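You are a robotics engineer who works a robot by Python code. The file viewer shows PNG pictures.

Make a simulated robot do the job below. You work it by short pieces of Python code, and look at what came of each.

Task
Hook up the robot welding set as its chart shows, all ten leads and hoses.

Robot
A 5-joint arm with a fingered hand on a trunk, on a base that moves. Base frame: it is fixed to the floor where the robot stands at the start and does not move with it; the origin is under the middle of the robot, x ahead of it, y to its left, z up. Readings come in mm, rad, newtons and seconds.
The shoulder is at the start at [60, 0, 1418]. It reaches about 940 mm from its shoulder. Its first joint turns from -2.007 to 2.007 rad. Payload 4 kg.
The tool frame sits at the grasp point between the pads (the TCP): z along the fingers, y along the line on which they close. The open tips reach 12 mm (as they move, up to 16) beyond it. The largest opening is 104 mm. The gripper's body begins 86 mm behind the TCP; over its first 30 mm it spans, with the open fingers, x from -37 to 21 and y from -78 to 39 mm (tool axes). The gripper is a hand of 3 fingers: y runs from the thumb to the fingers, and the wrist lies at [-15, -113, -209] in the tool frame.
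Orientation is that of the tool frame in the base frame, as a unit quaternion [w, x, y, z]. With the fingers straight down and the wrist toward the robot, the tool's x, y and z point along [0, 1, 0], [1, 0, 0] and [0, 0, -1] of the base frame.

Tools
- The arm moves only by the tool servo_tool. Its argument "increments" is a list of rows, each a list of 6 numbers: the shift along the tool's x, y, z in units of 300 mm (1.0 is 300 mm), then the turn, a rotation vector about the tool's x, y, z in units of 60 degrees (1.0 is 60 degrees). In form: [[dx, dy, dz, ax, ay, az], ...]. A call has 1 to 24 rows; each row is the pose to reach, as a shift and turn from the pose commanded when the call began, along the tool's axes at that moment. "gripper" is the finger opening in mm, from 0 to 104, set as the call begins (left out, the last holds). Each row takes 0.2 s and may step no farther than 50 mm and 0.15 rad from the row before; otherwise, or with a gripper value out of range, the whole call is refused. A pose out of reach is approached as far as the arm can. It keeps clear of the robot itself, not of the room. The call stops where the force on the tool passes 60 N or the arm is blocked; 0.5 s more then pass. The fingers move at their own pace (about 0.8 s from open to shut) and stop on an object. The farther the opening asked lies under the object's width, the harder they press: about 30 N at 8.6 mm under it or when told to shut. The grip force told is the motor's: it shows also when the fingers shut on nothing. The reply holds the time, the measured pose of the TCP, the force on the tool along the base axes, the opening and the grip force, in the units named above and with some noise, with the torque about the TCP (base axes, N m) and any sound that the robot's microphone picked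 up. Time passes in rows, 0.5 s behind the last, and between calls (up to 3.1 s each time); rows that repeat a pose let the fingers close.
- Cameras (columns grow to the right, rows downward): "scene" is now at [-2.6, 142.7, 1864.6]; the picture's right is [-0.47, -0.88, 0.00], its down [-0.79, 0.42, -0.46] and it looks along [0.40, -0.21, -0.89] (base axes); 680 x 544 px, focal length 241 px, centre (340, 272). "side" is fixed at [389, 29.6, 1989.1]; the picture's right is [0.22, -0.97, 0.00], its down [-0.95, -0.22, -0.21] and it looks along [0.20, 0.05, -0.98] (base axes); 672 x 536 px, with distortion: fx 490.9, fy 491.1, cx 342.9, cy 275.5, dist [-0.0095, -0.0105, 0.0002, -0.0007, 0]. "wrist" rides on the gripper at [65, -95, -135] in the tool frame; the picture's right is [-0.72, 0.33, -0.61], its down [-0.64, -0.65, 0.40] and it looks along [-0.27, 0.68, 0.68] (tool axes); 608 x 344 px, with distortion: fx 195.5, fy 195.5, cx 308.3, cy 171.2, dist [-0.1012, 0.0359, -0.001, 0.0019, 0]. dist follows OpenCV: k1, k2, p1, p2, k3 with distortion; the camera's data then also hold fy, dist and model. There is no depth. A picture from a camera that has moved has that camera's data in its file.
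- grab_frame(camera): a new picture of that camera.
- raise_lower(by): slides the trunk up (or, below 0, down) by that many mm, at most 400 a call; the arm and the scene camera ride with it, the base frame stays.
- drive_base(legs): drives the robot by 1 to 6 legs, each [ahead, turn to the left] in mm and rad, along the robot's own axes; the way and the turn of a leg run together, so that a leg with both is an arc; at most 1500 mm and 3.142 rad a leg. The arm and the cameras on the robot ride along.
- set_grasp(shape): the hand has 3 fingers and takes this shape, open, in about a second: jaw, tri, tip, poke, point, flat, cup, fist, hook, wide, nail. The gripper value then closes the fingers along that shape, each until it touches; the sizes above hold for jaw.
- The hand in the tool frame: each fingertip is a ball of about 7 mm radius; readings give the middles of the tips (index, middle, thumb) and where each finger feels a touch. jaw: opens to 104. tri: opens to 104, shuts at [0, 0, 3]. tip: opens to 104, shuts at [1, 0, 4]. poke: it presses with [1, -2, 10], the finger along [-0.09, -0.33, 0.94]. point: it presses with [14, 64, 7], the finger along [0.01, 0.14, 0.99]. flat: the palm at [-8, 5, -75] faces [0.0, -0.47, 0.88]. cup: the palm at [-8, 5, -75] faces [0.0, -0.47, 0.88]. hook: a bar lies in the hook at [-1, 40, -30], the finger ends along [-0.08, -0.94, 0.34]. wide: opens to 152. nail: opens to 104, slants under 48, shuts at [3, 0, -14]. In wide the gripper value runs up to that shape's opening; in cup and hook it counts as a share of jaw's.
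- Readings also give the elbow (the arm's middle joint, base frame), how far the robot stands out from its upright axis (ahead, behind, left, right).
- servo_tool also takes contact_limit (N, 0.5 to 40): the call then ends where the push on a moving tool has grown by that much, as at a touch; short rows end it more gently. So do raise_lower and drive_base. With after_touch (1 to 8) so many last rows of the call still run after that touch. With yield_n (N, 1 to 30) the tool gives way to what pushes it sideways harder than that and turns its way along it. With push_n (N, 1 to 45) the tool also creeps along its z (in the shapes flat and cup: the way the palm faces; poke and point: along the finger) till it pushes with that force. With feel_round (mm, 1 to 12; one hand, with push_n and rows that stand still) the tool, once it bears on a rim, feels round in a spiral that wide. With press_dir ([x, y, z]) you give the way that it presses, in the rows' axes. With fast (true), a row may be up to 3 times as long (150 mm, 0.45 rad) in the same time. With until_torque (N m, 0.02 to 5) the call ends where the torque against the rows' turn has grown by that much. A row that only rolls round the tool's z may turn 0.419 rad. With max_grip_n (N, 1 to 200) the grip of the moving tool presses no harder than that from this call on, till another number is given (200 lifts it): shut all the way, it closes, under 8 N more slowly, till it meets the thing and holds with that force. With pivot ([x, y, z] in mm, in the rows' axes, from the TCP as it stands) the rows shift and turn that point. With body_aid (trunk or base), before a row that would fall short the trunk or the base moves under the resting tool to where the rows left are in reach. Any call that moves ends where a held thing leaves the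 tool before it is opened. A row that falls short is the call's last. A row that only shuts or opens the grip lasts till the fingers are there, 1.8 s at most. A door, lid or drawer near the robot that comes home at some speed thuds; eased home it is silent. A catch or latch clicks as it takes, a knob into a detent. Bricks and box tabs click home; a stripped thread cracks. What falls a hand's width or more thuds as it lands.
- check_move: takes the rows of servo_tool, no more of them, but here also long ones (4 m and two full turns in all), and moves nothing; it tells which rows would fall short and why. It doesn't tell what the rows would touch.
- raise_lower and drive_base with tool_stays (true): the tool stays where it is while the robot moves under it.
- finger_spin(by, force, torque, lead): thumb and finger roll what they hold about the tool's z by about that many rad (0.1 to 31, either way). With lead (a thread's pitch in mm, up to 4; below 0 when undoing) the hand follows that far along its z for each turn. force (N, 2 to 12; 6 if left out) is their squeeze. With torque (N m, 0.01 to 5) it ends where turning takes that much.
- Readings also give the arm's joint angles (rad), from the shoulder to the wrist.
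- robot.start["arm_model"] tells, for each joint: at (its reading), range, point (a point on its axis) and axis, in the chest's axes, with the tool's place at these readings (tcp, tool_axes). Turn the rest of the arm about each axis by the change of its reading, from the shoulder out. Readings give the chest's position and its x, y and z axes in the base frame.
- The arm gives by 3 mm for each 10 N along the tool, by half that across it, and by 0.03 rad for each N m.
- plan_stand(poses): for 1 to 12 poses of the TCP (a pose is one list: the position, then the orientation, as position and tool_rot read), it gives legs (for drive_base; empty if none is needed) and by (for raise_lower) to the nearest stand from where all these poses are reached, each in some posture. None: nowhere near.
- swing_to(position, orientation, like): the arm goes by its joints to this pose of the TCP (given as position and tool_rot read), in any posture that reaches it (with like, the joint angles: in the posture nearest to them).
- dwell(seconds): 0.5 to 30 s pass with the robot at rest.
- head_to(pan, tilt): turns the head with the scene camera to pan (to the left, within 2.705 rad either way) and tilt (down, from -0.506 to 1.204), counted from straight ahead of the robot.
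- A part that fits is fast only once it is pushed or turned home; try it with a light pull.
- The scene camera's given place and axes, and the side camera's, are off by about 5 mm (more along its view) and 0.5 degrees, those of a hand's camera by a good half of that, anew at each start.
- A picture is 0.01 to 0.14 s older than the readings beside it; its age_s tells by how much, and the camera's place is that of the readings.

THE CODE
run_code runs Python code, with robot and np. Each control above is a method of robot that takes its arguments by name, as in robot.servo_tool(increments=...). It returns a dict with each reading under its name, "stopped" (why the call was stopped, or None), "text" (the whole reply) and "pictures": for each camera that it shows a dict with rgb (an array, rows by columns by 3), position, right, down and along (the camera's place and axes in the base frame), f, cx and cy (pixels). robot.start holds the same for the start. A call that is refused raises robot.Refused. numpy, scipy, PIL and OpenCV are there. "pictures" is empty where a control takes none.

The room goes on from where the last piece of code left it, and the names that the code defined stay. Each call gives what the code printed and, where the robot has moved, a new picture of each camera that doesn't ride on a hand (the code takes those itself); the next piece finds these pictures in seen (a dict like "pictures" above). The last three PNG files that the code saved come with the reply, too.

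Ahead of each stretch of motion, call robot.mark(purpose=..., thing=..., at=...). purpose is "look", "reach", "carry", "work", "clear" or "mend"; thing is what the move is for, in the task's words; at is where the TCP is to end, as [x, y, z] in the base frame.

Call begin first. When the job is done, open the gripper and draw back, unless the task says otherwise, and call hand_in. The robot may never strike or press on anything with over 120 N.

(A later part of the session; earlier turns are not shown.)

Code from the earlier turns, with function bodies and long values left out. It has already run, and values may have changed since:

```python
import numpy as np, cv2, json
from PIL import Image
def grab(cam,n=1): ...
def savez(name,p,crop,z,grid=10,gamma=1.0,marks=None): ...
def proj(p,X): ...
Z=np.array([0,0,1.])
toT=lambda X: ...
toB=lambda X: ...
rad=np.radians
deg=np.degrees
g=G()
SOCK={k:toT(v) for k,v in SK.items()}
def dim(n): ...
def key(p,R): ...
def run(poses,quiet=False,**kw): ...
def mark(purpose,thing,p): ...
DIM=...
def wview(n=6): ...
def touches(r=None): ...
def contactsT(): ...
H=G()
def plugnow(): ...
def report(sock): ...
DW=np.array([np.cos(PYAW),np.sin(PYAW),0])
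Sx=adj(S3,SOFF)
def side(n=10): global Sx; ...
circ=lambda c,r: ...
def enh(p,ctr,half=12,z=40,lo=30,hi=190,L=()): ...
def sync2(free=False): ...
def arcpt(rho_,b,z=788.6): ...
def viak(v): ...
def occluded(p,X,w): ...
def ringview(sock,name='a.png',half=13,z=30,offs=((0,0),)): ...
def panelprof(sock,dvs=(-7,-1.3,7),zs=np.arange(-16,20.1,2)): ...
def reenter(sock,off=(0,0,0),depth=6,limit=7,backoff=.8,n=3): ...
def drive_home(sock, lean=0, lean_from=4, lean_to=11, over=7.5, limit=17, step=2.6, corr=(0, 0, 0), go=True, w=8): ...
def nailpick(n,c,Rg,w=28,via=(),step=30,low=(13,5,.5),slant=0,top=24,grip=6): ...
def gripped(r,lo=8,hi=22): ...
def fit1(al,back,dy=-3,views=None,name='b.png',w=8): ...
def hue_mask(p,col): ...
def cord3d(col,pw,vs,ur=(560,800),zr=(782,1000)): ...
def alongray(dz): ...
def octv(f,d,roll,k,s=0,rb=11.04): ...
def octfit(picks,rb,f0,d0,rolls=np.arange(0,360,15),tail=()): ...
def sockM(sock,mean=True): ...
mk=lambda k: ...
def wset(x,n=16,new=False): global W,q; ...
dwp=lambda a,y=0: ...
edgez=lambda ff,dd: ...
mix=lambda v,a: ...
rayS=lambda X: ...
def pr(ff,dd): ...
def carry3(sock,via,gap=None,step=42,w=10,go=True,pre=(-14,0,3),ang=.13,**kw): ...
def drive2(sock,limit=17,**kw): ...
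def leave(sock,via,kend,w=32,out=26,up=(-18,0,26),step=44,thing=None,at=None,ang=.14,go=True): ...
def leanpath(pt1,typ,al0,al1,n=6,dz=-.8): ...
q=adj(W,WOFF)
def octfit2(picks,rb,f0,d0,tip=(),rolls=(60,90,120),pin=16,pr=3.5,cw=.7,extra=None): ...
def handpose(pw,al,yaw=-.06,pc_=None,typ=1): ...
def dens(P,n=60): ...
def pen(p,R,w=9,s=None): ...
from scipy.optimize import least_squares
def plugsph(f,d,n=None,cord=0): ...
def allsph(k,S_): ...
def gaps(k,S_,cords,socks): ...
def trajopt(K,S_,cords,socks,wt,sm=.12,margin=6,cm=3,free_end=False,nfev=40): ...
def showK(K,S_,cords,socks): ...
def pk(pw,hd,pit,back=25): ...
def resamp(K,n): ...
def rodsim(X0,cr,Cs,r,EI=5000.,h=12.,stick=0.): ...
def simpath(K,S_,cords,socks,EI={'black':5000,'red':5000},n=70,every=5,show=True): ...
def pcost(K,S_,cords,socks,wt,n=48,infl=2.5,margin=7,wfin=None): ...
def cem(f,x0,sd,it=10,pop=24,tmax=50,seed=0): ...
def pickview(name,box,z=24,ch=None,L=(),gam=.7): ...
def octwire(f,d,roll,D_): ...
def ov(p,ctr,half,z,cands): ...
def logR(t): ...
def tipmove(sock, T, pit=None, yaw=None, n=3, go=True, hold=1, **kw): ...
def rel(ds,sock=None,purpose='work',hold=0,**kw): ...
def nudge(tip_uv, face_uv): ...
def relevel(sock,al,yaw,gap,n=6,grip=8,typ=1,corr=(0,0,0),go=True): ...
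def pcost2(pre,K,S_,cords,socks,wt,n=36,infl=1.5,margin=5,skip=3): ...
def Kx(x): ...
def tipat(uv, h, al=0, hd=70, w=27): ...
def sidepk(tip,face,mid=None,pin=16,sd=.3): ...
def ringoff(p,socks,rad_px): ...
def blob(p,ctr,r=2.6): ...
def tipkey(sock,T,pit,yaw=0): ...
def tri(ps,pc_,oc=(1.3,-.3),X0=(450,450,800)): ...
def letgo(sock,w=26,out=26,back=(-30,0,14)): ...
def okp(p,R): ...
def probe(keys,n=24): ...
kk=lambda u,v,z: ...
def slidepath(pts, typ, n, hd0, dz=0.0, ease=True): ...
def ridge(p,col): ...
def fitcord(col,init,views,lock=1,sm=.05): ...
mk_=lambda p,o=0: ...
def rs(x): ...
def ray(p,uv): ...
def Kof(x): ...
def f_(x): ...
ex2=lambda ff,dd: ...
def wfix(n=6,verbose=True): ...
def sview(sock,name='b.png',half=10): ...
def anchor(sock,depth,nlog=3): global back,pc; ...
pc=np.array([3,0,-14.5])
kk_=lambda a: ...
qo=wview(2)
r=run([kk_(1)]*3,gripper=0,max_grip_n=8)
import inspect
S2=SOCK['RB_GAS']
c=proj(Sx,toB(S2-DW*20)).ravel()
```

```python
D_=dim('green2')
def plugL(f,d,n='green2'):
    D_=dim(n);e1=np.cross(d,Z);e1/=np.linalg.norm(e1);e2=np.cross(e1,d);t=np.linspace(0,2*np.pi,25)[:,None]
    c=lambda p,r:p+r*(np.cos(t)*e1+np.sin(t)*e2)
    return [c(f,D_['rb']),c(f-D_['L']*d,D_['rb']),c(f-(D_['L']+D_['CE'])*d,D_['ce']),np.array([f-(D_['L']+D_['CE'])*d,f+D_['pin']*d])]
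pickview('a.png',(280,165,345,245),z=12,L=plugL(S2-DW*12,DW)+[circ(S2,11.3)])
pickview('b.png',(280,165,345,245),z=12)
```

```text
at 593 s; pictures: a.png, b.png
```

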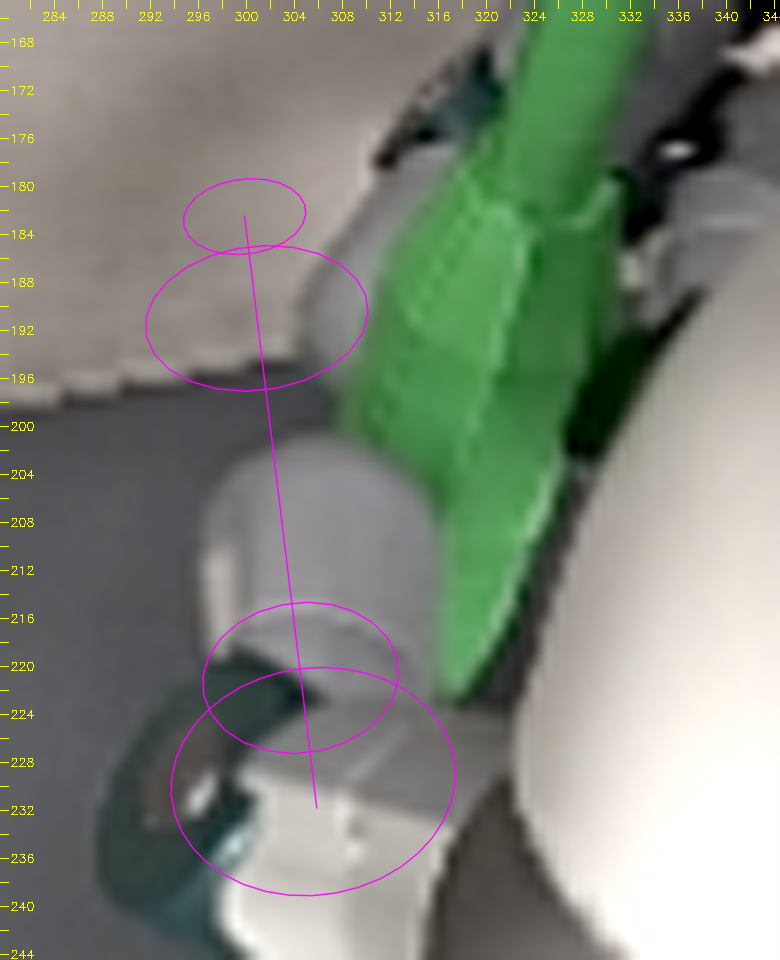

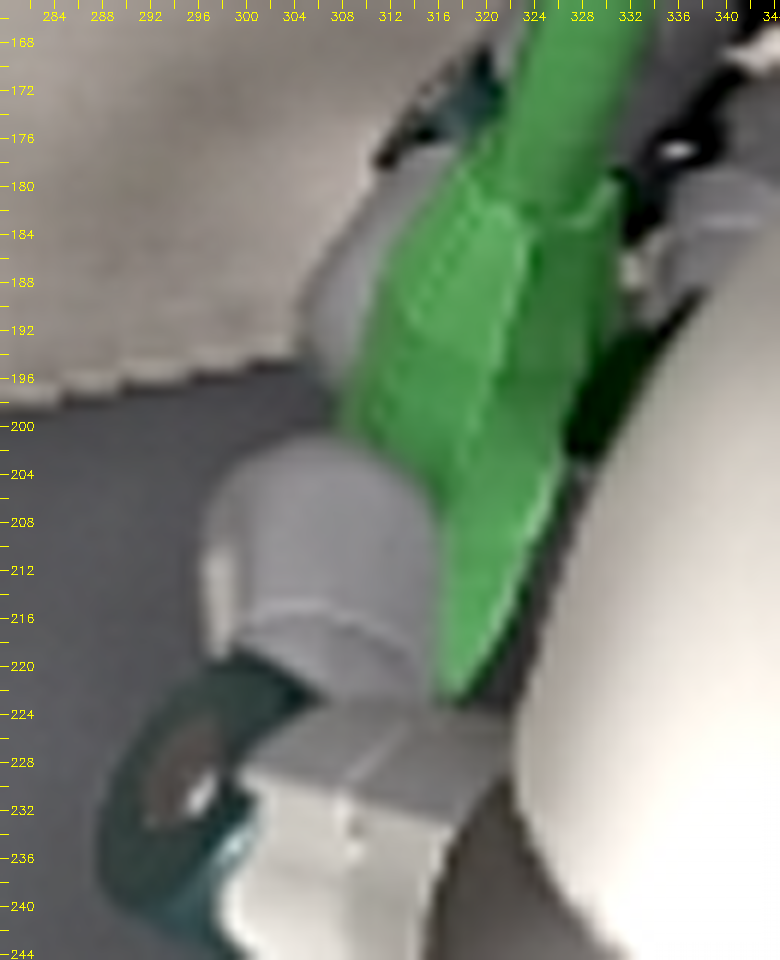

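```python
print('tool axes in T',g.R.round(2))
cs=contactsT();print(np.array(cs)-S2)
cam=toT(q['position']);print('cam',cam-S2)
for pit in(-5,0,5,10):
  def rs(x):
    d=dwp(pit,x[1]);t=S2+d*x[0];f=t-16*d
    return proj(q,toB(f-44.5*d)).ravel()-[325.3,180]
  o=least_squares(rs,[3,-20]);d=dwp(pit,o.x[1]);f=S2+d*(o.x[0]-16)
  m=np.mean(cs,0);e=(m-f)-((m-f)@d)*d
  print(pit,o.x.round(1),'face px',proj(q,toB(f)).round(1),'pinch back',((f-m)@d).round(1),'pinch off (tool)',(g.R.T@e).round(1),'d tool',(g.R.T@d).round(2))
```

```text
tool axes in T [[-0.73 -0.13  0.67]
 [-0.63  0.52 -0.58]
 [-0.27 -0.85 -0.46]]
[[-36.652  12.607  -2.541]
 [-35.529   6.269   6.887]]
cam [-149.452  -11.846  120.608]
-5 [ -1.4 -18. ] face px [310.2 217.5] pinch back 19.9 pinch off (tool) [ 2.1 -0.   1.2] d tool [-0.47 -0.21  0.86]
0 [  2.4 -20.7] face px [309.6 219.2] pinch back 23.5 pinch off (tool) [ 2.7 -3.5  0.2] d tool [-0.46 -0.3   0.83]
5 [  5.3 -23.3] face px [309.  220.7] pinch back 25.8 pinch off (tool) [ 3.6 -6.7 -1.4] d tool [-0.44 -0.4   0.8 ]
10 [  7.3 -26. ] face px [308.5 221.8] pinch back 27.0 pinch off (tool) [ 4.7 -9.5 -3.4] d tool [-0.42 -0.49  0.77]
at 593 s; pictures: none, as the robot has not moved
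```

```python
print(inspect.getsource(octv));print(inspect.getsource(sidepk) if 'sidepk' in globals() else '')
wfix(24,verbose=True)
pickview('a.png',(304,172,336,228),z=20,ch=(0.2,1,0.2))
pickview('b.png',(304,172,336,228),z=20)
```

```text
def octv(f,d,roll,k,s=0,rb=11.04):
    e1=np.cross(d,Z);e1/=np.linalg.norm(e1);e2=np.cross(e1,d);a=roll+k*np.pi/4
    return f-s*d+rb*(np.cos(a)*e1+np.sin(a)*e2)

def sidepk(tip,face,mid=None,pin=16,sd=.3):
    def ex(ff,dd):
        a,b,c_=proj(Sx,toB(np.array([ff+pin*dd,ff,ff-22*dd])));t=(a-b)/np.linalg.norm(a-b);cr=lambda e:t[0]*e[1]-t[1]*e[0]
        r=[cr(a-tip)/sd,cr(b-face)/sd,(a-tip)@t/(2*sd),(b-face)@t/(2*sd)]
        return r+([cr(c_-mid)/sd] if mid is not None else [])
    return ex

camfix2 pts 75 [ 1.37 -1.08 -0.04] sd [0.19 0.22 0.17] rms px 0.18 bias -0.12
at 593 s; pictures: a.png, b.png
```

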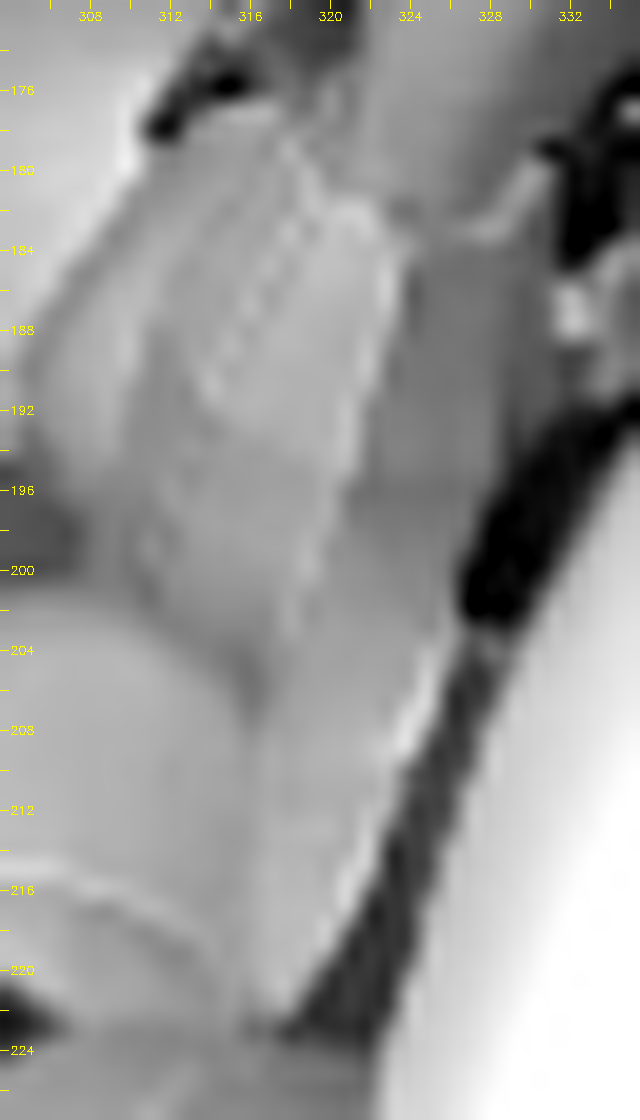

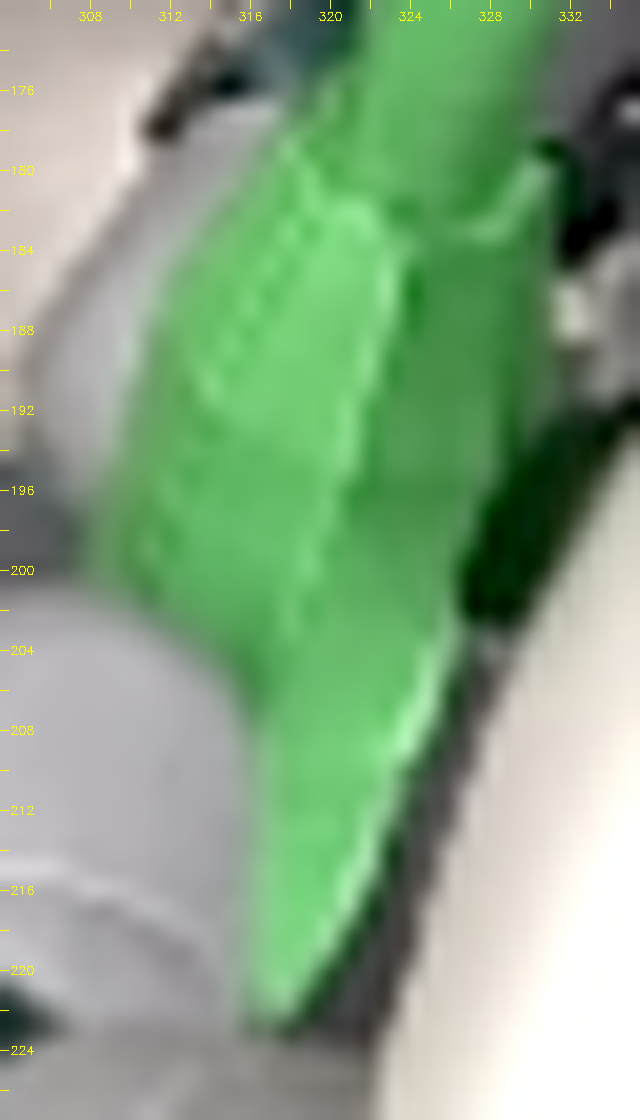

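```python
def octfit3(picks,f0,d0,rolls=(30,60,90,120),cw=1.0,useC=True):
    # picks: (k,s,r,uv,sd); s None = point on the edge line
    best=None;e1=np.cross(d0,Z);e1/=np.linalg.norm(e1);e2=np.cross(e1,d0);m=np.mean(contactsT(),0);y=g.R[:,1]
    def un(x):
        dd=d0+x[3]*e1+x[4]*e2;return f0+x[:3],dd/np.linalg.norm(dd)
    def rs(x):
        ff,dd=un(x);r=[]
        for k,s,rr,uv,sd in picks:
            if s is None:
                a,b=proj(q,toB(np.array([octv(ff,dd,x[5],k,0,rr),octv(ff,dd,x[5],k,30,rr)])));t=(b-a)/np.linalg.norm(b-a);e=np.array(uv)-a;r.append((t[0]*e[1]-t[1]*e[0])/sd)
            else:r+=list((proj(q,toB(octv(ff,dd,x[5],k,s,rr))).ravel()-uv)/sd)
        e=(m-ff)-((m-ff)@dd)*dd
        if useC:r.append(e@y/cw)
        return np.array(r)
    for r0 in rolls:
        o=least_squares(rs,np.r_[np.zeros(5),rad(r0)],x_scale=[1,1,1,.03,.03,.1])
        if best is None or o.cost<best.cost:best=o
    ff,dd=un(best.x);sd=np.sqrt(np.diag(np.linalg.inv(best.jac.T@best.jac)))*[1,1,1,57,57,57]
    e=(m-ff)-((m-ff)@dd)*dd
    print('cost %.1f roll %.0f'%(best.cost,deg(best.x[5])),'sd',sd.round(1),'res',best.fun.round(1))
    print('  in hand',(g.R.T@(ff-g.p)).round(1),(g.R.T@dd).round(3),'pinch-axis tool',(g.R.T@e).round(1),'back %.1f'%((ff-m)@dd));return ff,dd,best.x[5]
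for sg in(1,-1):
  pk_=[(0,36,7.5,(313.6,191.5),.7),(sg,36,7.5,(320.8,195.7),.7),(2*sg,36,7.5,(328.3,194.5),.7),(0,44.5,4,(319.5,181.5),.7),(sg,44.5,4,(323.3,183.2),.7),(2*sg,44.5,4,(328.3,183),.7),(2*sg,0,7.5,(318.3,222.3),1),(3*sg,0,7.5,(322.3,215.5),1),(sg,None,7.5,(318.4,202.5),.4),(2*sg,None,7.5,(324.3,206.5),.4),(0,None,7.5,(311.2,198.5),.5)]
  ff,dd,ro=octfit3(pk_,S2-14*dwp(0,-20),dwp(0,-20),rolls=(0,60,120,180))
  print(sg,'tip',(ff+16*dd-S2).round(1),'yaw %.1f pit %.1f'%(deg(np.arctan2(dd[1],dd[0])),deg(np.arcsin(dd[2]))))
```

```text
cost 6.9 roll 25 sd [1.3 0.6 1.  0.9 1.4 3.3] res [ 0.6 -0.4 -0.2 -1.1 -0.5 -0.3  0.4  0.3  0.2  0.7 -1.2  0.6  0.6 -1.2 -0.3  1.2 -0.   1.1 -1.8  1. ]
  in hand [-10.9  -1.5  -3.8] [-0.542 -0.073  0.837] pinch-axis tool [2.8 1.  1.9] back 16.6
1 tip [-3.7  5.8 -1.1] yaw -10.7 pit -10.1
cost 129.8 roll -56 sd [0.9 0.5 1.1 0.9 1.5 3.9] res [ 1.9 -1.5  0.4 -9.1 -1.2 -3.9  0.5  4.8 -0.1  1.6 -2.1  3.8  1.5 -2.4  0.1  9.1  1.3  2.  -3.8 -0.1]
  in hand [-18.9  -4.    3.3] [-0.569 -0.176  0.804] pinch-axis tool [ 4.3 -0.1  3. ] back 27.4
-1 tip [7.4 5.2 1.7] yaw -11.6 pit -3.8
at 593 s; pictures: none, as the robot has not moved
```

```python
sg=1
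pk_=[(0,36,7.5,(313.6,191.5),.7),(sg,36,7.5,(320.8,195.7),.7),(2*sg,36,7.5,(328.3,194.5),.7),(0,44.5,4,(319.5,181.5),.7),(sg,44.5,4,(323.3,183.2),.7),(2*sg,44.5,4,(328.3,183),.7),(2*sg,0,7.5,(318.3,222.3),1),(3*sg,0,7.5,(322.3,215.5),1),(sg,None,7.5,(318.4,202.5),.4),(2*sg,None,7.5,(324.3,206.5),.4),(0,None,7.5,(311.2,198.5),.5)]
ff,dd,ro=octfit3(pk_,S2-14*dwp(0,-20),dwp(0,-20),rolls=(0,60,120,180))
def octL(f,d,ro,n='green2'):
    D_=dim(n);L=[np.array([octv(f,d,ro,k,s,r) for k in range(9)]) for s,r in((0,D_['rb']),(D_['L'],D_['rb']),(D_['L']+D_['CE'],D_['ce']))]
    L+=[np.array([L[0][k],L[1][k],L[2][k]]) for k in range(-1,4)]
    return L+[np.array([f,f+D_['pin']*d])]
pickview('a.png',(292,172,336,240),z=14,L=octL(ff,dd,ro)+[circ(S2,3.5)])
print(proj(q,toB(ff+16*dd)),proj(q,toB(ff)))
side(24);c=proj(Sx,toB(S2-DW*30)).ravel()
Image.fromarray(np.hstack([enh(Sx,c,16,22,lo=15,hi=200),enh(Sx,c,16,22,lo=15,hi=200,L=octL(ff,dd,ro)+[circ(S2,11.3)])])).save('b.png')
sc=grab('scene',16)
Image.fromarray(sc['rgb']).save('c.png')
```

```text
cost 6.9 roll 25 sd [1.3 0.6 1.  0.9 1.4 3.3] res [ 0.6 -0.4 -0.2 -1.1 -0.5 -0.3  0.4  0.3  0.2  0.7 -1.2  0.6  0.6 -1.2 -0.3  1.2 -0.   1.1 -1.8  1. ]
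  in hand [-10.9  -1.5  -3.8] [-0.542 -0.073  0.837] pinch-axis tool [2.8 1.  1.9] back 16.6
[310.983 224.521] [313.819 214.839]
at 593 s; pictures: a.png, b.png, c.png
```

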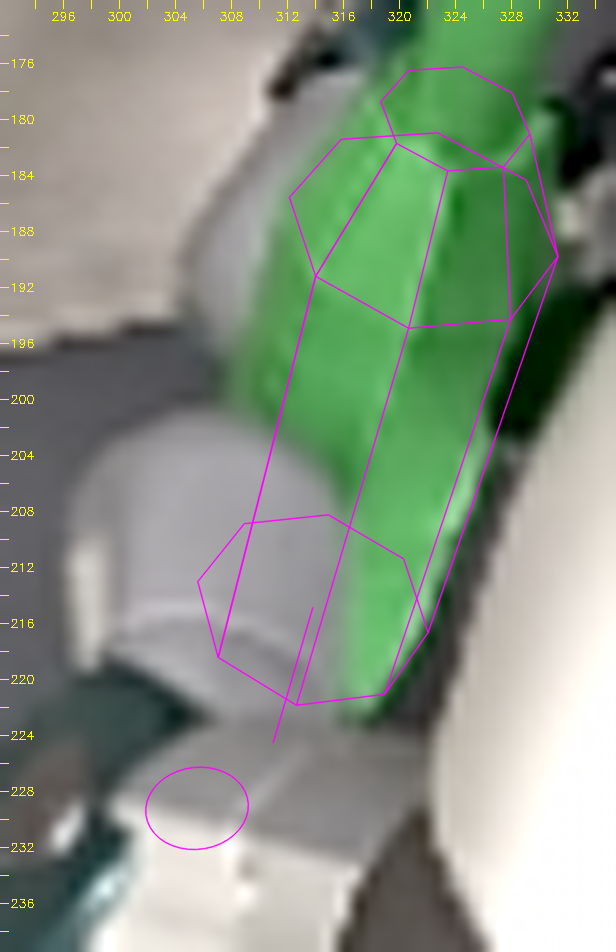

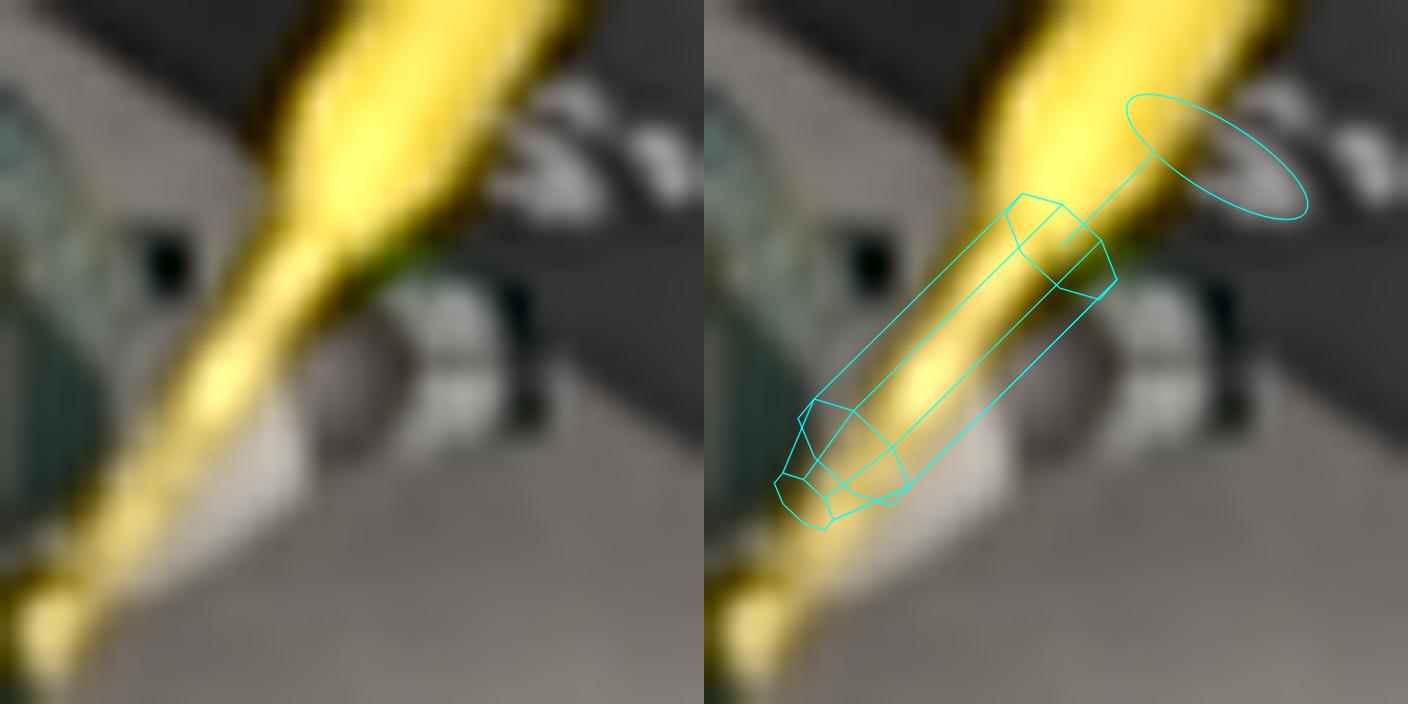

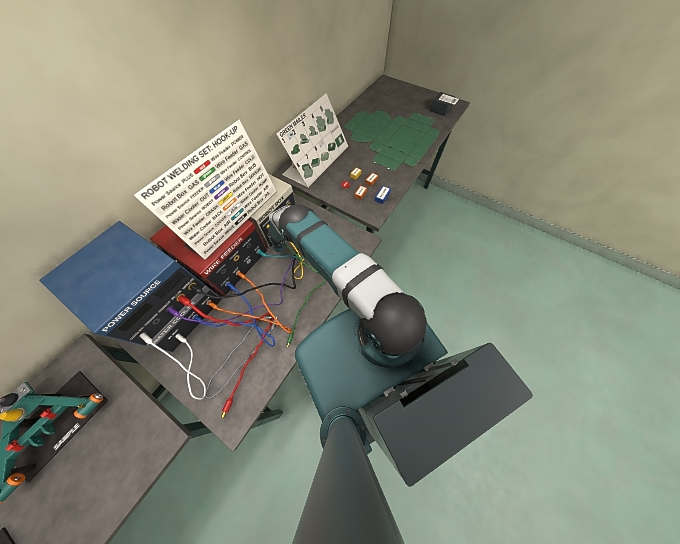

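```python
print(DIM)
for l in g.log[-6:]:print(l['t'],l['fingertips'],[None if t is None else t.tolist() for t in touches(l)],l['gripper_width'],l['finger_force'])
for ce in(4.0,4.5,5.0):
  pk_=[(0,36,7.5,(313.6,191.5),.7),(1,36,7.5,(320.8,195.7),.7),(2,36,7.5,(328.3,194.5),.7),(0,44.5,ce,(319.3,181.3),.7),(1,44.5,ce,(323.3,183.2),.7),(2,44.5,ce,(328.3,183),.7),(3,44.5,ce,(330.7,179.5),.7),(-1,44.5,ce,(317.8,178.3),.7),(-1,36,7.5,(311.5,186),1),
  (2,0,7.5,(318.3,222.3),1),(3,0,7.5,(322.3,215.5),1),(1,None,7.5,(318.4,202.5),.4),(2,None,7.5,(324.3,206.5),.4),(0,None,7.5,(311.2,198.5),.5),(-1,None,7.5,(308,199.5),.5),(3,None,7.5,(326.8,203.5),.5)]
  ff,dd,ro=octfit3(pk_,S2-14*dwp(0,-20),dwp(0,-20),rolls=(0,30,60))
  print(ce,'tip',(ff+16*dd-S2).round(1),'yaw %.1f pit %.1f'%(deg(np.arctan2(dd[1],dd[0])),deg(np.arcsin(dd[2]))))
  if ce==4.5:FIT=(ff,dd,ro)
pickview('a.png',(292,172,336,240),z=14,L=octL(*FIT)+[circ(S2,3.5)])
```

```text
{'p': {'r': 10.2, 'pin': 18, 'pr': 6, 'ring': 15, 'L': 36, 'CL': 10, 'cr': 4.3, 'rb': 10.8, 'CE': 9, 'ce': 5.0}, 'h': {'r': 7.0, 'pin': 16, 'pr': 3.5, 'ring': 11.3, 'L': 36, 'CL': 10, 'cr': 3.2, 'rb': 7.5, 'CE': 8.5, 'ce': 4.0}, 'd': {'r': 7.9, 'pin': 12, 'pr': 4.5, 'ring': 11.7, 'L': 36, 'CL': 10, 'cr': 2.6, 'rb': 8.25, 'CE': 8.5, 'ce': 3.7}}
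584.5 [[3.9, 10.2, -13.4], [-9.0, -1.6, -57.8], [4.6, -12.9, -15.7]] [[2.5, 7.3, -12.2], None, [3.0, -7.0, -13.5]] 6.4 8.2
586.4 [[3.8, 3.1, -14.0], [-8.6, -2.1, -60.4], [4.3, -7.9, -16.0]] [None, [-3.6, 5.7, -33.1], [2.4, -1.4, -13.4]] 0.1 29.9
588.7 [[3.2, 16.5, -13.7], [-9.0, -2.7, -46.6], [1.7, -16.8, -15.0]] [None, None, None] 19.3 0.1
590.4 [[2.9, 10.2, -14.6], [-7.6, -3.0, -55.8], [2.5, -12.7, -16.1]] [[2.4, 5.7, -15.5], None, [0.1, -6.1, -16.5]] 7.3 3.1
591.8 [[3.1, 14.9, -13.2], [-8.1, -3.7, -46.9], [3.1, -14.6, -14.6]] [None, None, None] 14.8 0.0
593.3 [[3.3, 10.7, -13.9], [-7.5, -2.8, -55.8], [2.3, -11.6, -15.9]] [[0.6, 6.4, -15.8], None, [1.2, -5.0, -15.7]] 9.6 7.0
cost 12.9 roll 27 sd [1.2 0.5 0.9 0.8 1.3 1.9] res [ 0.5 -0.5 -0.1 -1.3 -0.3 -0.7  0.6  0.3  0.3  0.3 -1.2  0.1 -2.   1.7  1.   0.2  0.4 -0.6  0.7 -1.4 -0.3  0.9 -0.1  1.1 -1.7 -1.1  0.7  1.9]
  in hand [-10.   -2.3  -4.8] [-0.541 -0.069  0.838] pinch-axis tool [2.7 1.9 1.9] back 15.3
4.0 tip [-4.9  5.5 -0.3] yaw -10.7 pit -10.4
cost 11.1 roll 27 sd [1.2 0.5 0.9 0.8 1.3 1.9] res [ 0.6 -0.7  0.  -1.5 -0.3 -1.  -0.1  0.4  0.2  0.7 -0.6  0.4 -1.1  1.6  0.  -0.1  0.4 -0.6  0.6 -1.2 -0.4  1.1 -0.2  1.1 -1.7 -1.1  0.8  1.7]
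  in hand [-10.3  -2.2  -4.4] [-0.542 -0.081  0.836] pinch-axis tool [2.6 1.7 1.9] back 15.8
4.5 tip [-4.5  5.4 -0.2] yaw -10.9 pit -9.7
cost 12.5 roll 28 sd [1.1 0.5 0.9 0.8 1.3 1.9] res [ 0.7 -0.8  0.1 -1.8 -0.3 -1.2 -0.8  0.5  0.2  1.1  0.1  0.8 -0.3  1.6 -0.9 -0.4  0.4 -0.6  0.6 -1.  -0.5  1.3 -0.2  1.2 -1.8 -1.1  0.9  1.4]
  in hand [-10.6  -2.2  -4. ] [-0.544 -0.094  0.834] pinch-axis tool [2.6 1.4 1.9] back 16.3
5.0 tip [-4.   5.3 -0.2] yaw -11.2 pit -9.0
at 593 s; pictures: a.png
```

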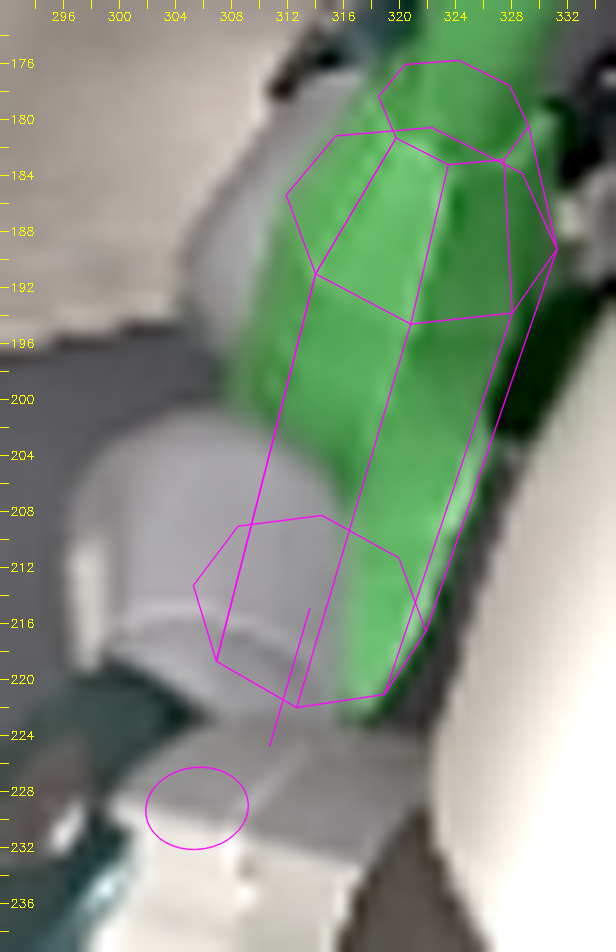

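```python
ff,dd,ro=FIT
H.f=g.R.T@(ff-g.p);H.d=g.R.T@dd
report('RB_GAS')
sync2(True)
r=rel([(0.3,-2,.4),(.8,-4,.8),(1.8,-5.2,1.0),(3,-5.5,1.0),(4.5,-5.8,.8),(6,-6.1,.6),(7.5,-6.4,.4)],'RB_GAS',purpose='mend',hold=2,contact_limit=2.0)
pickview('a.png',(284,160,336,240),z=12,L=octL(*plugnow(),ro)+[circ(S2,3.5)])
pickview('b.png',(284,160,336,240),z=12)
```

```text
tip-socket [-4.5  5.4 -0.2] face gap 20.0 yaw -11.0 pitch -9.7
t 594.4 p [741.6  76.  831. ] F [-1.3 -0.2  0.2] open 8.7 grip 4.1 stop stopped in row 3: the force on the tool changed by as much as was asked; the commanded pose now lies on the row's line, as far along as the tool got ['stops so far: 1'] touch [[1.9, 6.8, -15.1], None, [0.7, -6.0, -16.0]]
tip-socket [-4.2  4.1  0.7] face gap 19.7 yaw -11.0 pitch -9.6
  F [-1.3 -0.2  0.2] [-0.02 -0.02 -0.02] defl [1.4 0.4 0.3] [] [[3.4, 11.4, -14.2], [-7.5, -2.8, -55.8], [1.7, -12.3, -15.1]]
at 594 s; pictures: scene, side, a.png, b.png
```

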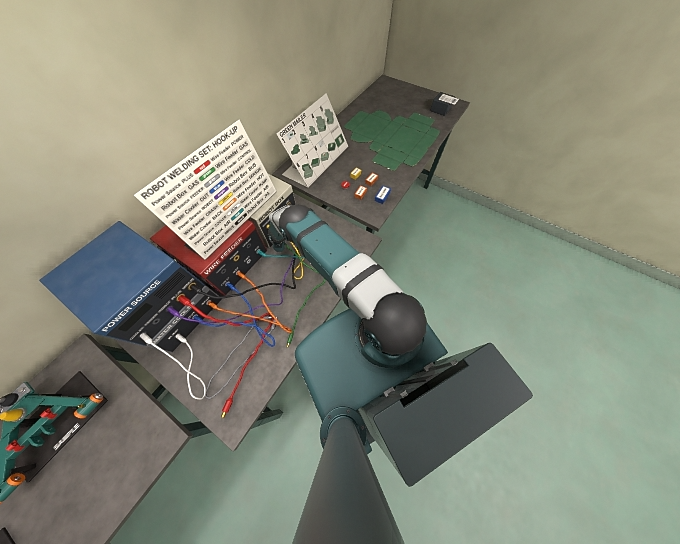

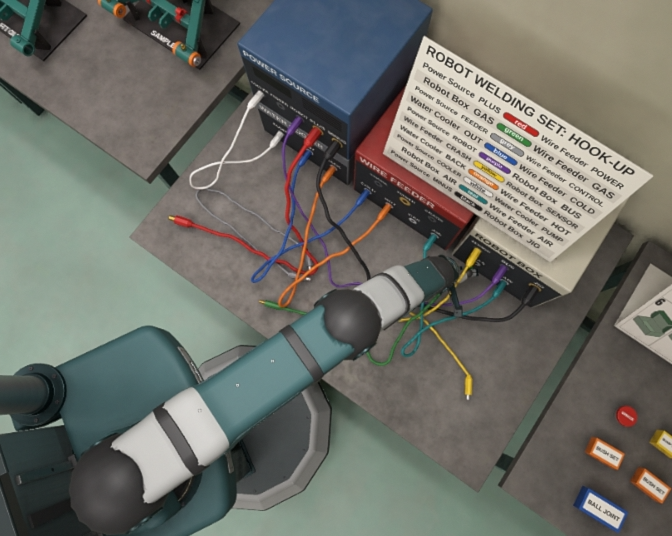

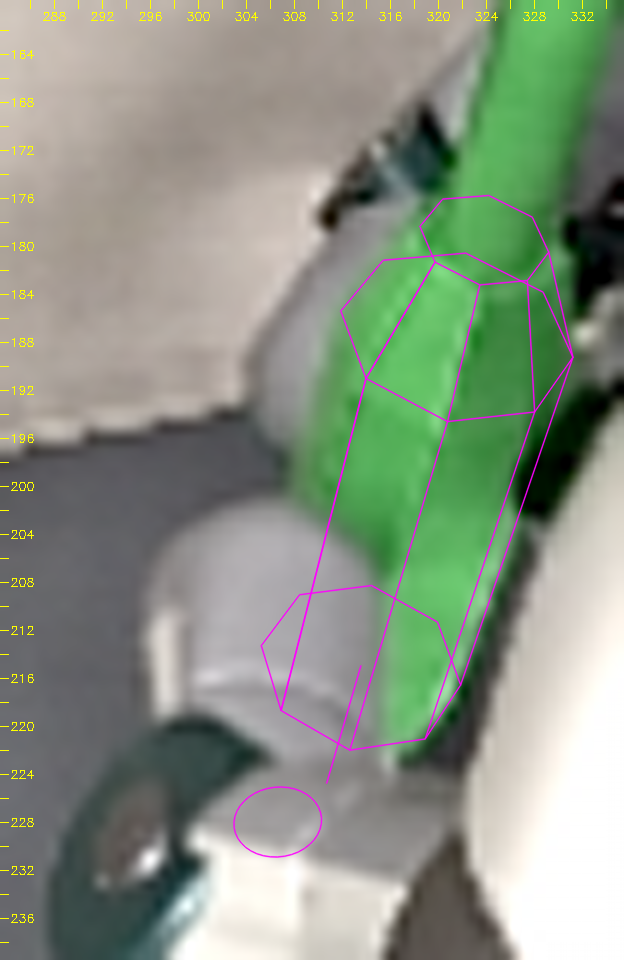

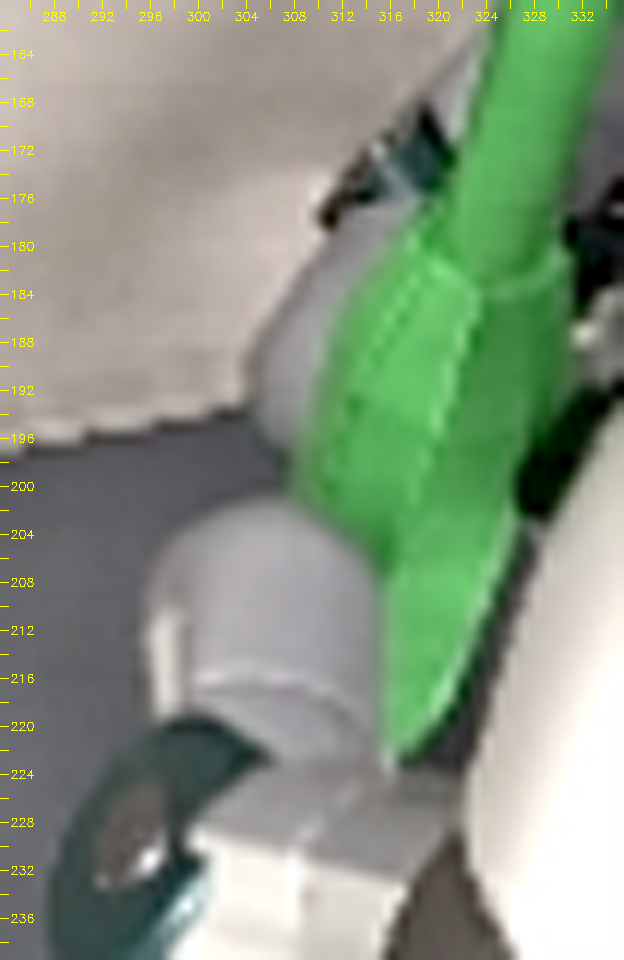

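```python
cam=toT(q['position']);f,d=plugnow();t=f+16*d;ray=(t-cam)/np.linalg.norm(t-cam);e=(-0.85-(t-S2)[0])/ray[0]
f2=f+ray*e*.85;t2=t+ray*e;d2=(t2-f2)/np.linalg.norm(t2-f2)
H.d=g.R.T@d2;H.f=g.R.T@(t2-16*d2-g.p);report('RB_GAS')
r=rel([(-1.2,-.5,.3),(-1.5,-2.5,1.3),(-1.2,-4.0,2.2),(-1.0,-4.0,2.2)],'RB_GAS',purpose='mend',hold=2,gripper=0,max_grip_n=7)
print(r['finger_force'])
pickview('a.png',(284,160,336,240),z=12,L=octL(*plugnow(),ro)+[circ(S2,3.5)])
```

```text
tip-socket [-0.9  4.5 -2.1] face gap 16.3 yaw -10.5 pitch -10.7
t 596.1 p [740.6  71.7 832.7] F [-0.1  0.7 -0.5] open 8.1 grip 3.1 stop None ['mean force: [0.38, 0.41, -0.94]', 'stops so far: 1'] touch [[1.0, 7.1, -15.3], [-2.9, 4.1, -32.3], [1.7, -5.9, -16.0]]
   off [ 0.1 -1.   0. ] [-0.04 -0.06 -0.02]
tip-socket [-2.6 -0.4  0.2] face gap 18.1 yaw -11.0 pitch -10.8
  F [ 0.2  0.5 -0.9] [-0.06  0.02  0.  ] defl [ 0.5 -0.3  0.4] [] [[2.8, 10.4, -12.4], [-7.5, -2.8, -55.8], [1.7, -12.3, -15.1]]
3.1
at 596 s; pictures: scene, side, a.png
```

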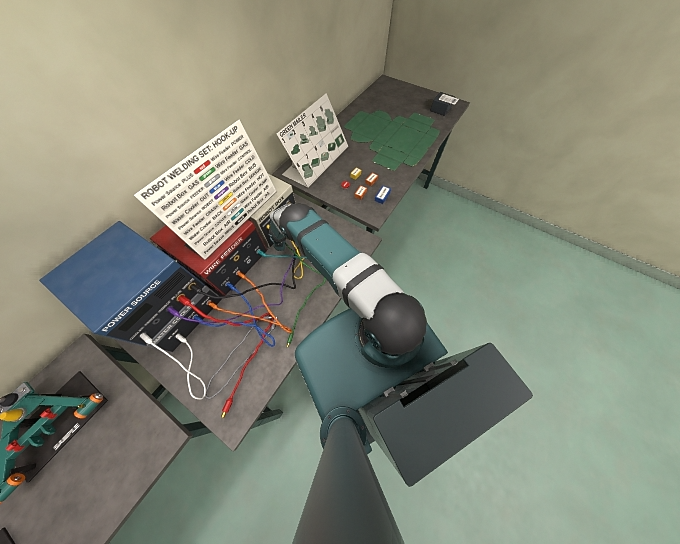

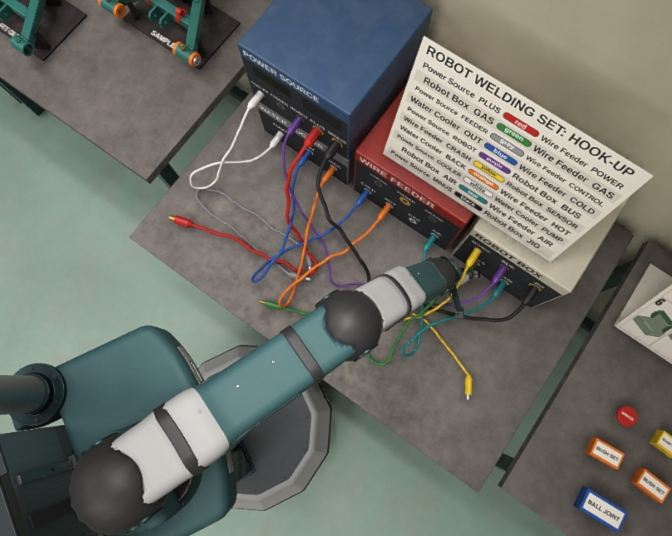

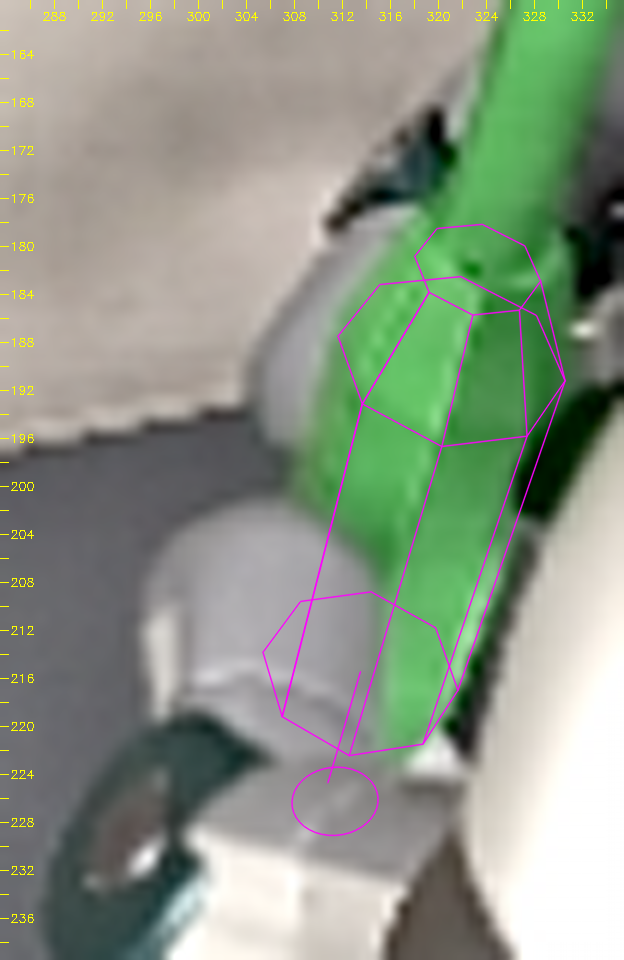

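```python
r=rel([(1,.2,0),(2,.3,-.1),(3,.3,-.2),(4,.2,-.4),(5,0,-.6),(6,-.3,-.9)],'RB_GAS',purpose='mend',hold=2,contact_limit=2.0)
print(r['finger_force'])
pickview('a.png',(284,160,336,240),z=12,L=octL(*plugnow(),ro)+[circ(S2,3.5),circ(S2,11.3)])
```

```text
t 598.0 p [745.7  71.2 833.1] F [-0.7  0.1 -1. ] open 8.1 grip 5.5 stop stopped in row 7: the force on the tool changed by as much as was asked; the commanded pose now lies on the row's line, as far along as the tool got ['stops so far: 1'] touch [[1.7, 6.4, -15.7], None, [0.9, -5.9, -16.1]]
tip-socket [ 2.4 -0.2 -0.7] face gap 13.0 yaw -10.9 pitch -10.7
  F [-0.7  0.1 -1. ] [-0.06  0.05 -0.06] defl [ 0.5 -0.   0.5] [] [[4.0, 10.6, -13.3], [-9.2, -2.0, -57.3], [3.1, -11.3, -14.5]]
5.5
at 598 s; pictures: scene, side, a.png
```

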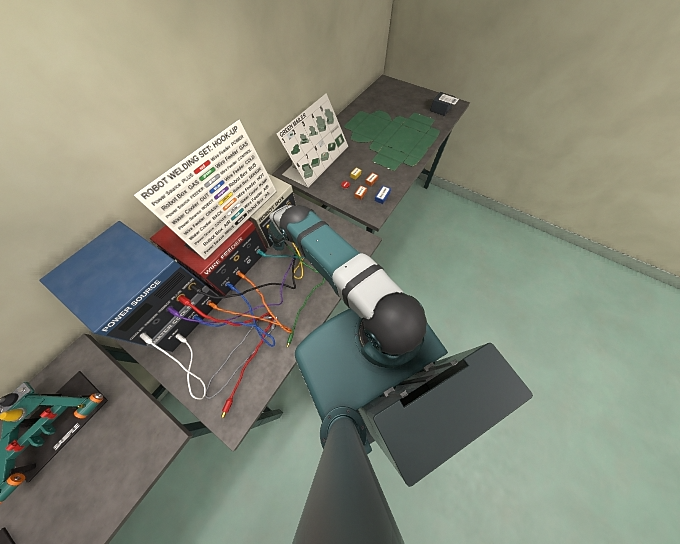

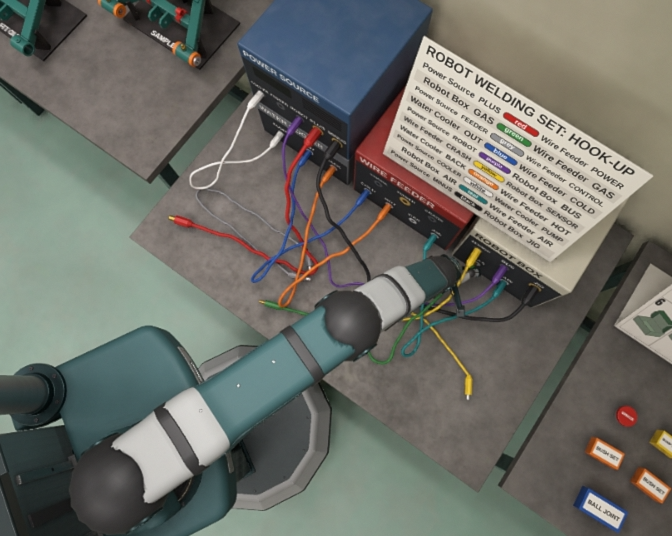

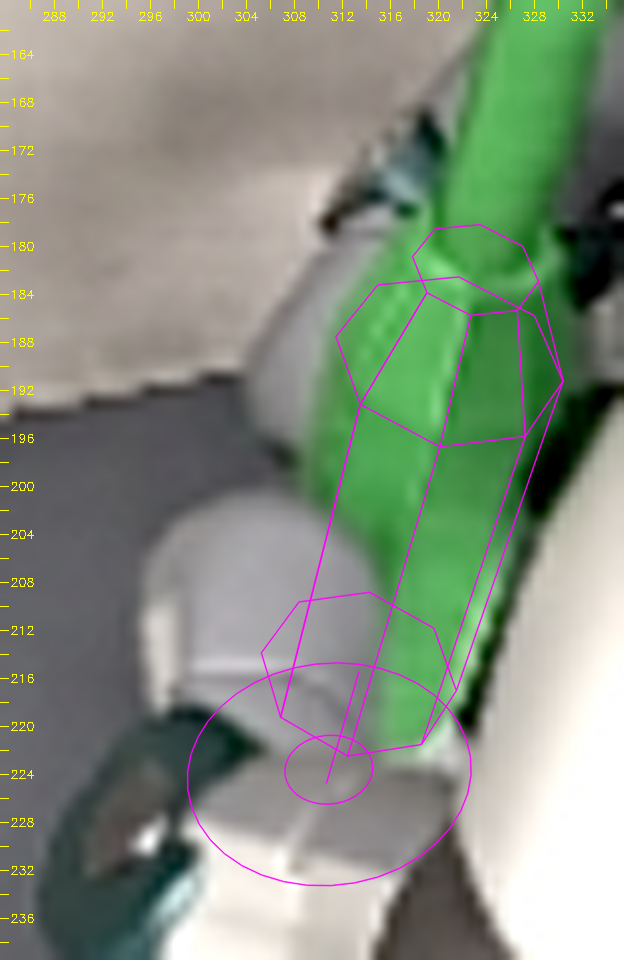

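```python
m=np.mean(contactsT(),0);f,d=plugnow();A=f+((m-f)@d)*d;print('axis point',(A-S2).round(1),'contact mid',(m-S2).round(1))
H.A=g.R.T@(A-g.p)
r=rel([(.3,-1,-1),(.7,-2,-2),(1.3,-3,-3),(2.0,-4,-4),(2.8,-4.8,-4.6)],None,purpose='mend',hold=2,gripper=0,max_grip_n=7)
print(r['finger_force'],'axis point',(g.p+g.R@H.A-S2).round(1))
A=g.p+g.R@H.A;d=(S2+DW*2-A);d/=np.linalg.norm(d)
pickview('a.png',(284,160,336,240),z=12,L=octL(A+19*d,d,ro)+[circ(S2,3.5),circ(S2,11.3)])
```

```text
axis point [-32.    6.4   5.9] contact mid [-32.8   3.3   4.7]
t 599.5 p [747.2  66.6 829.1] F [-1.3  0.5 -0.5] open 6.9 grip 7.2 stop None ['mean force: [-1.04, 0.68, 0.33]', 'stops so far: 1'] touch [[2.1, 4.9, -16.7], [-4.5, 4.0, -33.1], [0.0, -6.7, -17.9]]
   off [-1.3 -1.2  2.1] [-0.21 -0.04  0.23]
  F [-1.2  0.2  0.3] [-0.01 -0.03 -0.02] defl [-0.7  0.7  1.1] [] [[3.8, 8.6, -14.6], [-9.4, -2.4, -57.7], [3.1, -10.4, -16.1]]
7.2 axis point [-30.3   2.3   2. ]
at 600 s; pictures: scene, side, a.png
```

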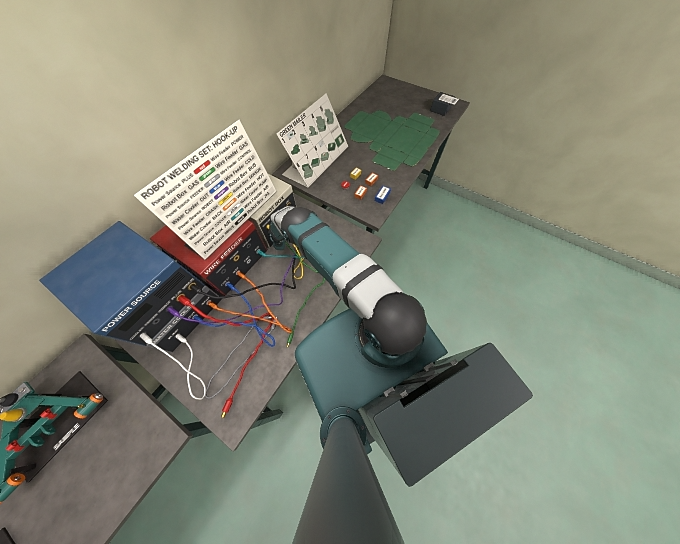

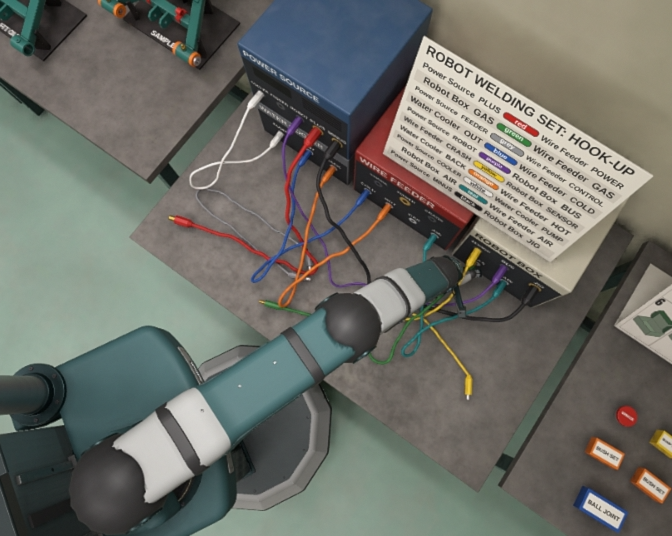

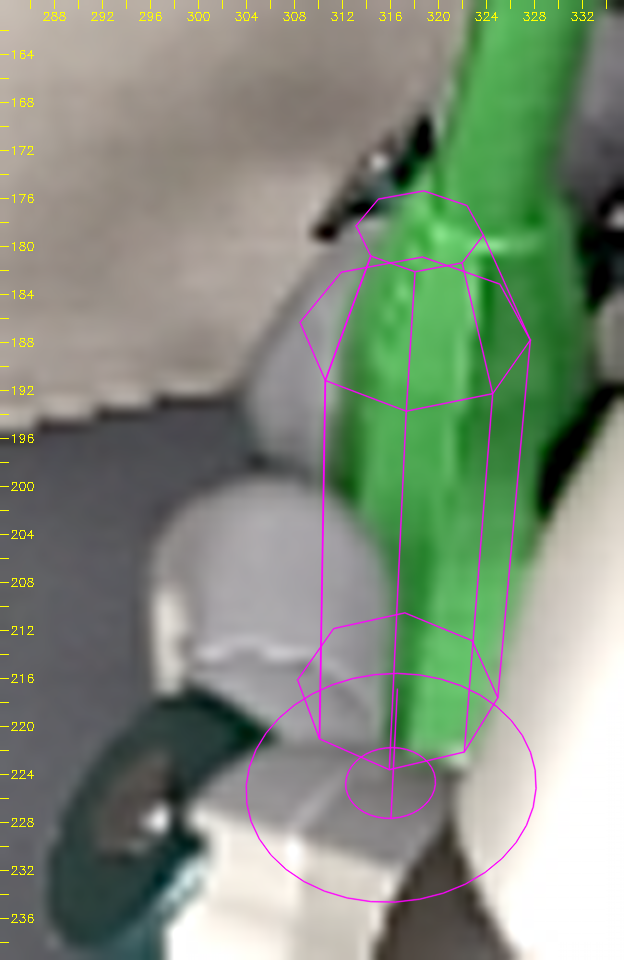

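```python
r=rel([(.6,-1,-.6),(1.4,-2,-1.2),(2.4,-2.8,-1.8),(3.6,-3.4,-2.2),(4.8,-3.8,-2.4),(6,-4,-2.5)],None,purpose='mend',hold=2,contact_limit=4)
print(r['finger_force'],r['gripper_width'],'axis point',(g.p+g.R@H.A-S2).round(1))
pickview('a.png',(284,160,346,240),z=12,L=octL(S2-DW*8,DW,ro)+[circ(S2,3.5),circ(S2,11.3)])
pickview('b.png',(284,160,346,240),z=12)
```

```text
t 601.3 p [752.8  63.1 826.9] F [-3.6  0.6 -0.4] open 3.9 grip 7.1 stop None ['mean force: [-3.27, 1.47, -0.41]', 'stops so far: 1'] touch [[2.4, 3.9, -18.4], [-3.6, 6.7, -32.0], [0.1, -3.7, -18.0]]
   off [-1.7 -0.7  2.3] [-0.02 -0.02  0.03]
  F [-3.6  0.1 -0.4] [ 0.02 -0.02  0.01] defl [-1.2  0.7  0.7] [] [[4.5, 6.3, -14.4], [-8.5, -1.9, -59.1], [4.9, -8.0, -15.5]]
7.1 3.9 axis point [-24.8  -1.7  -0.9]
at 601 s; pictures: scene, side, a.png, b.png
```

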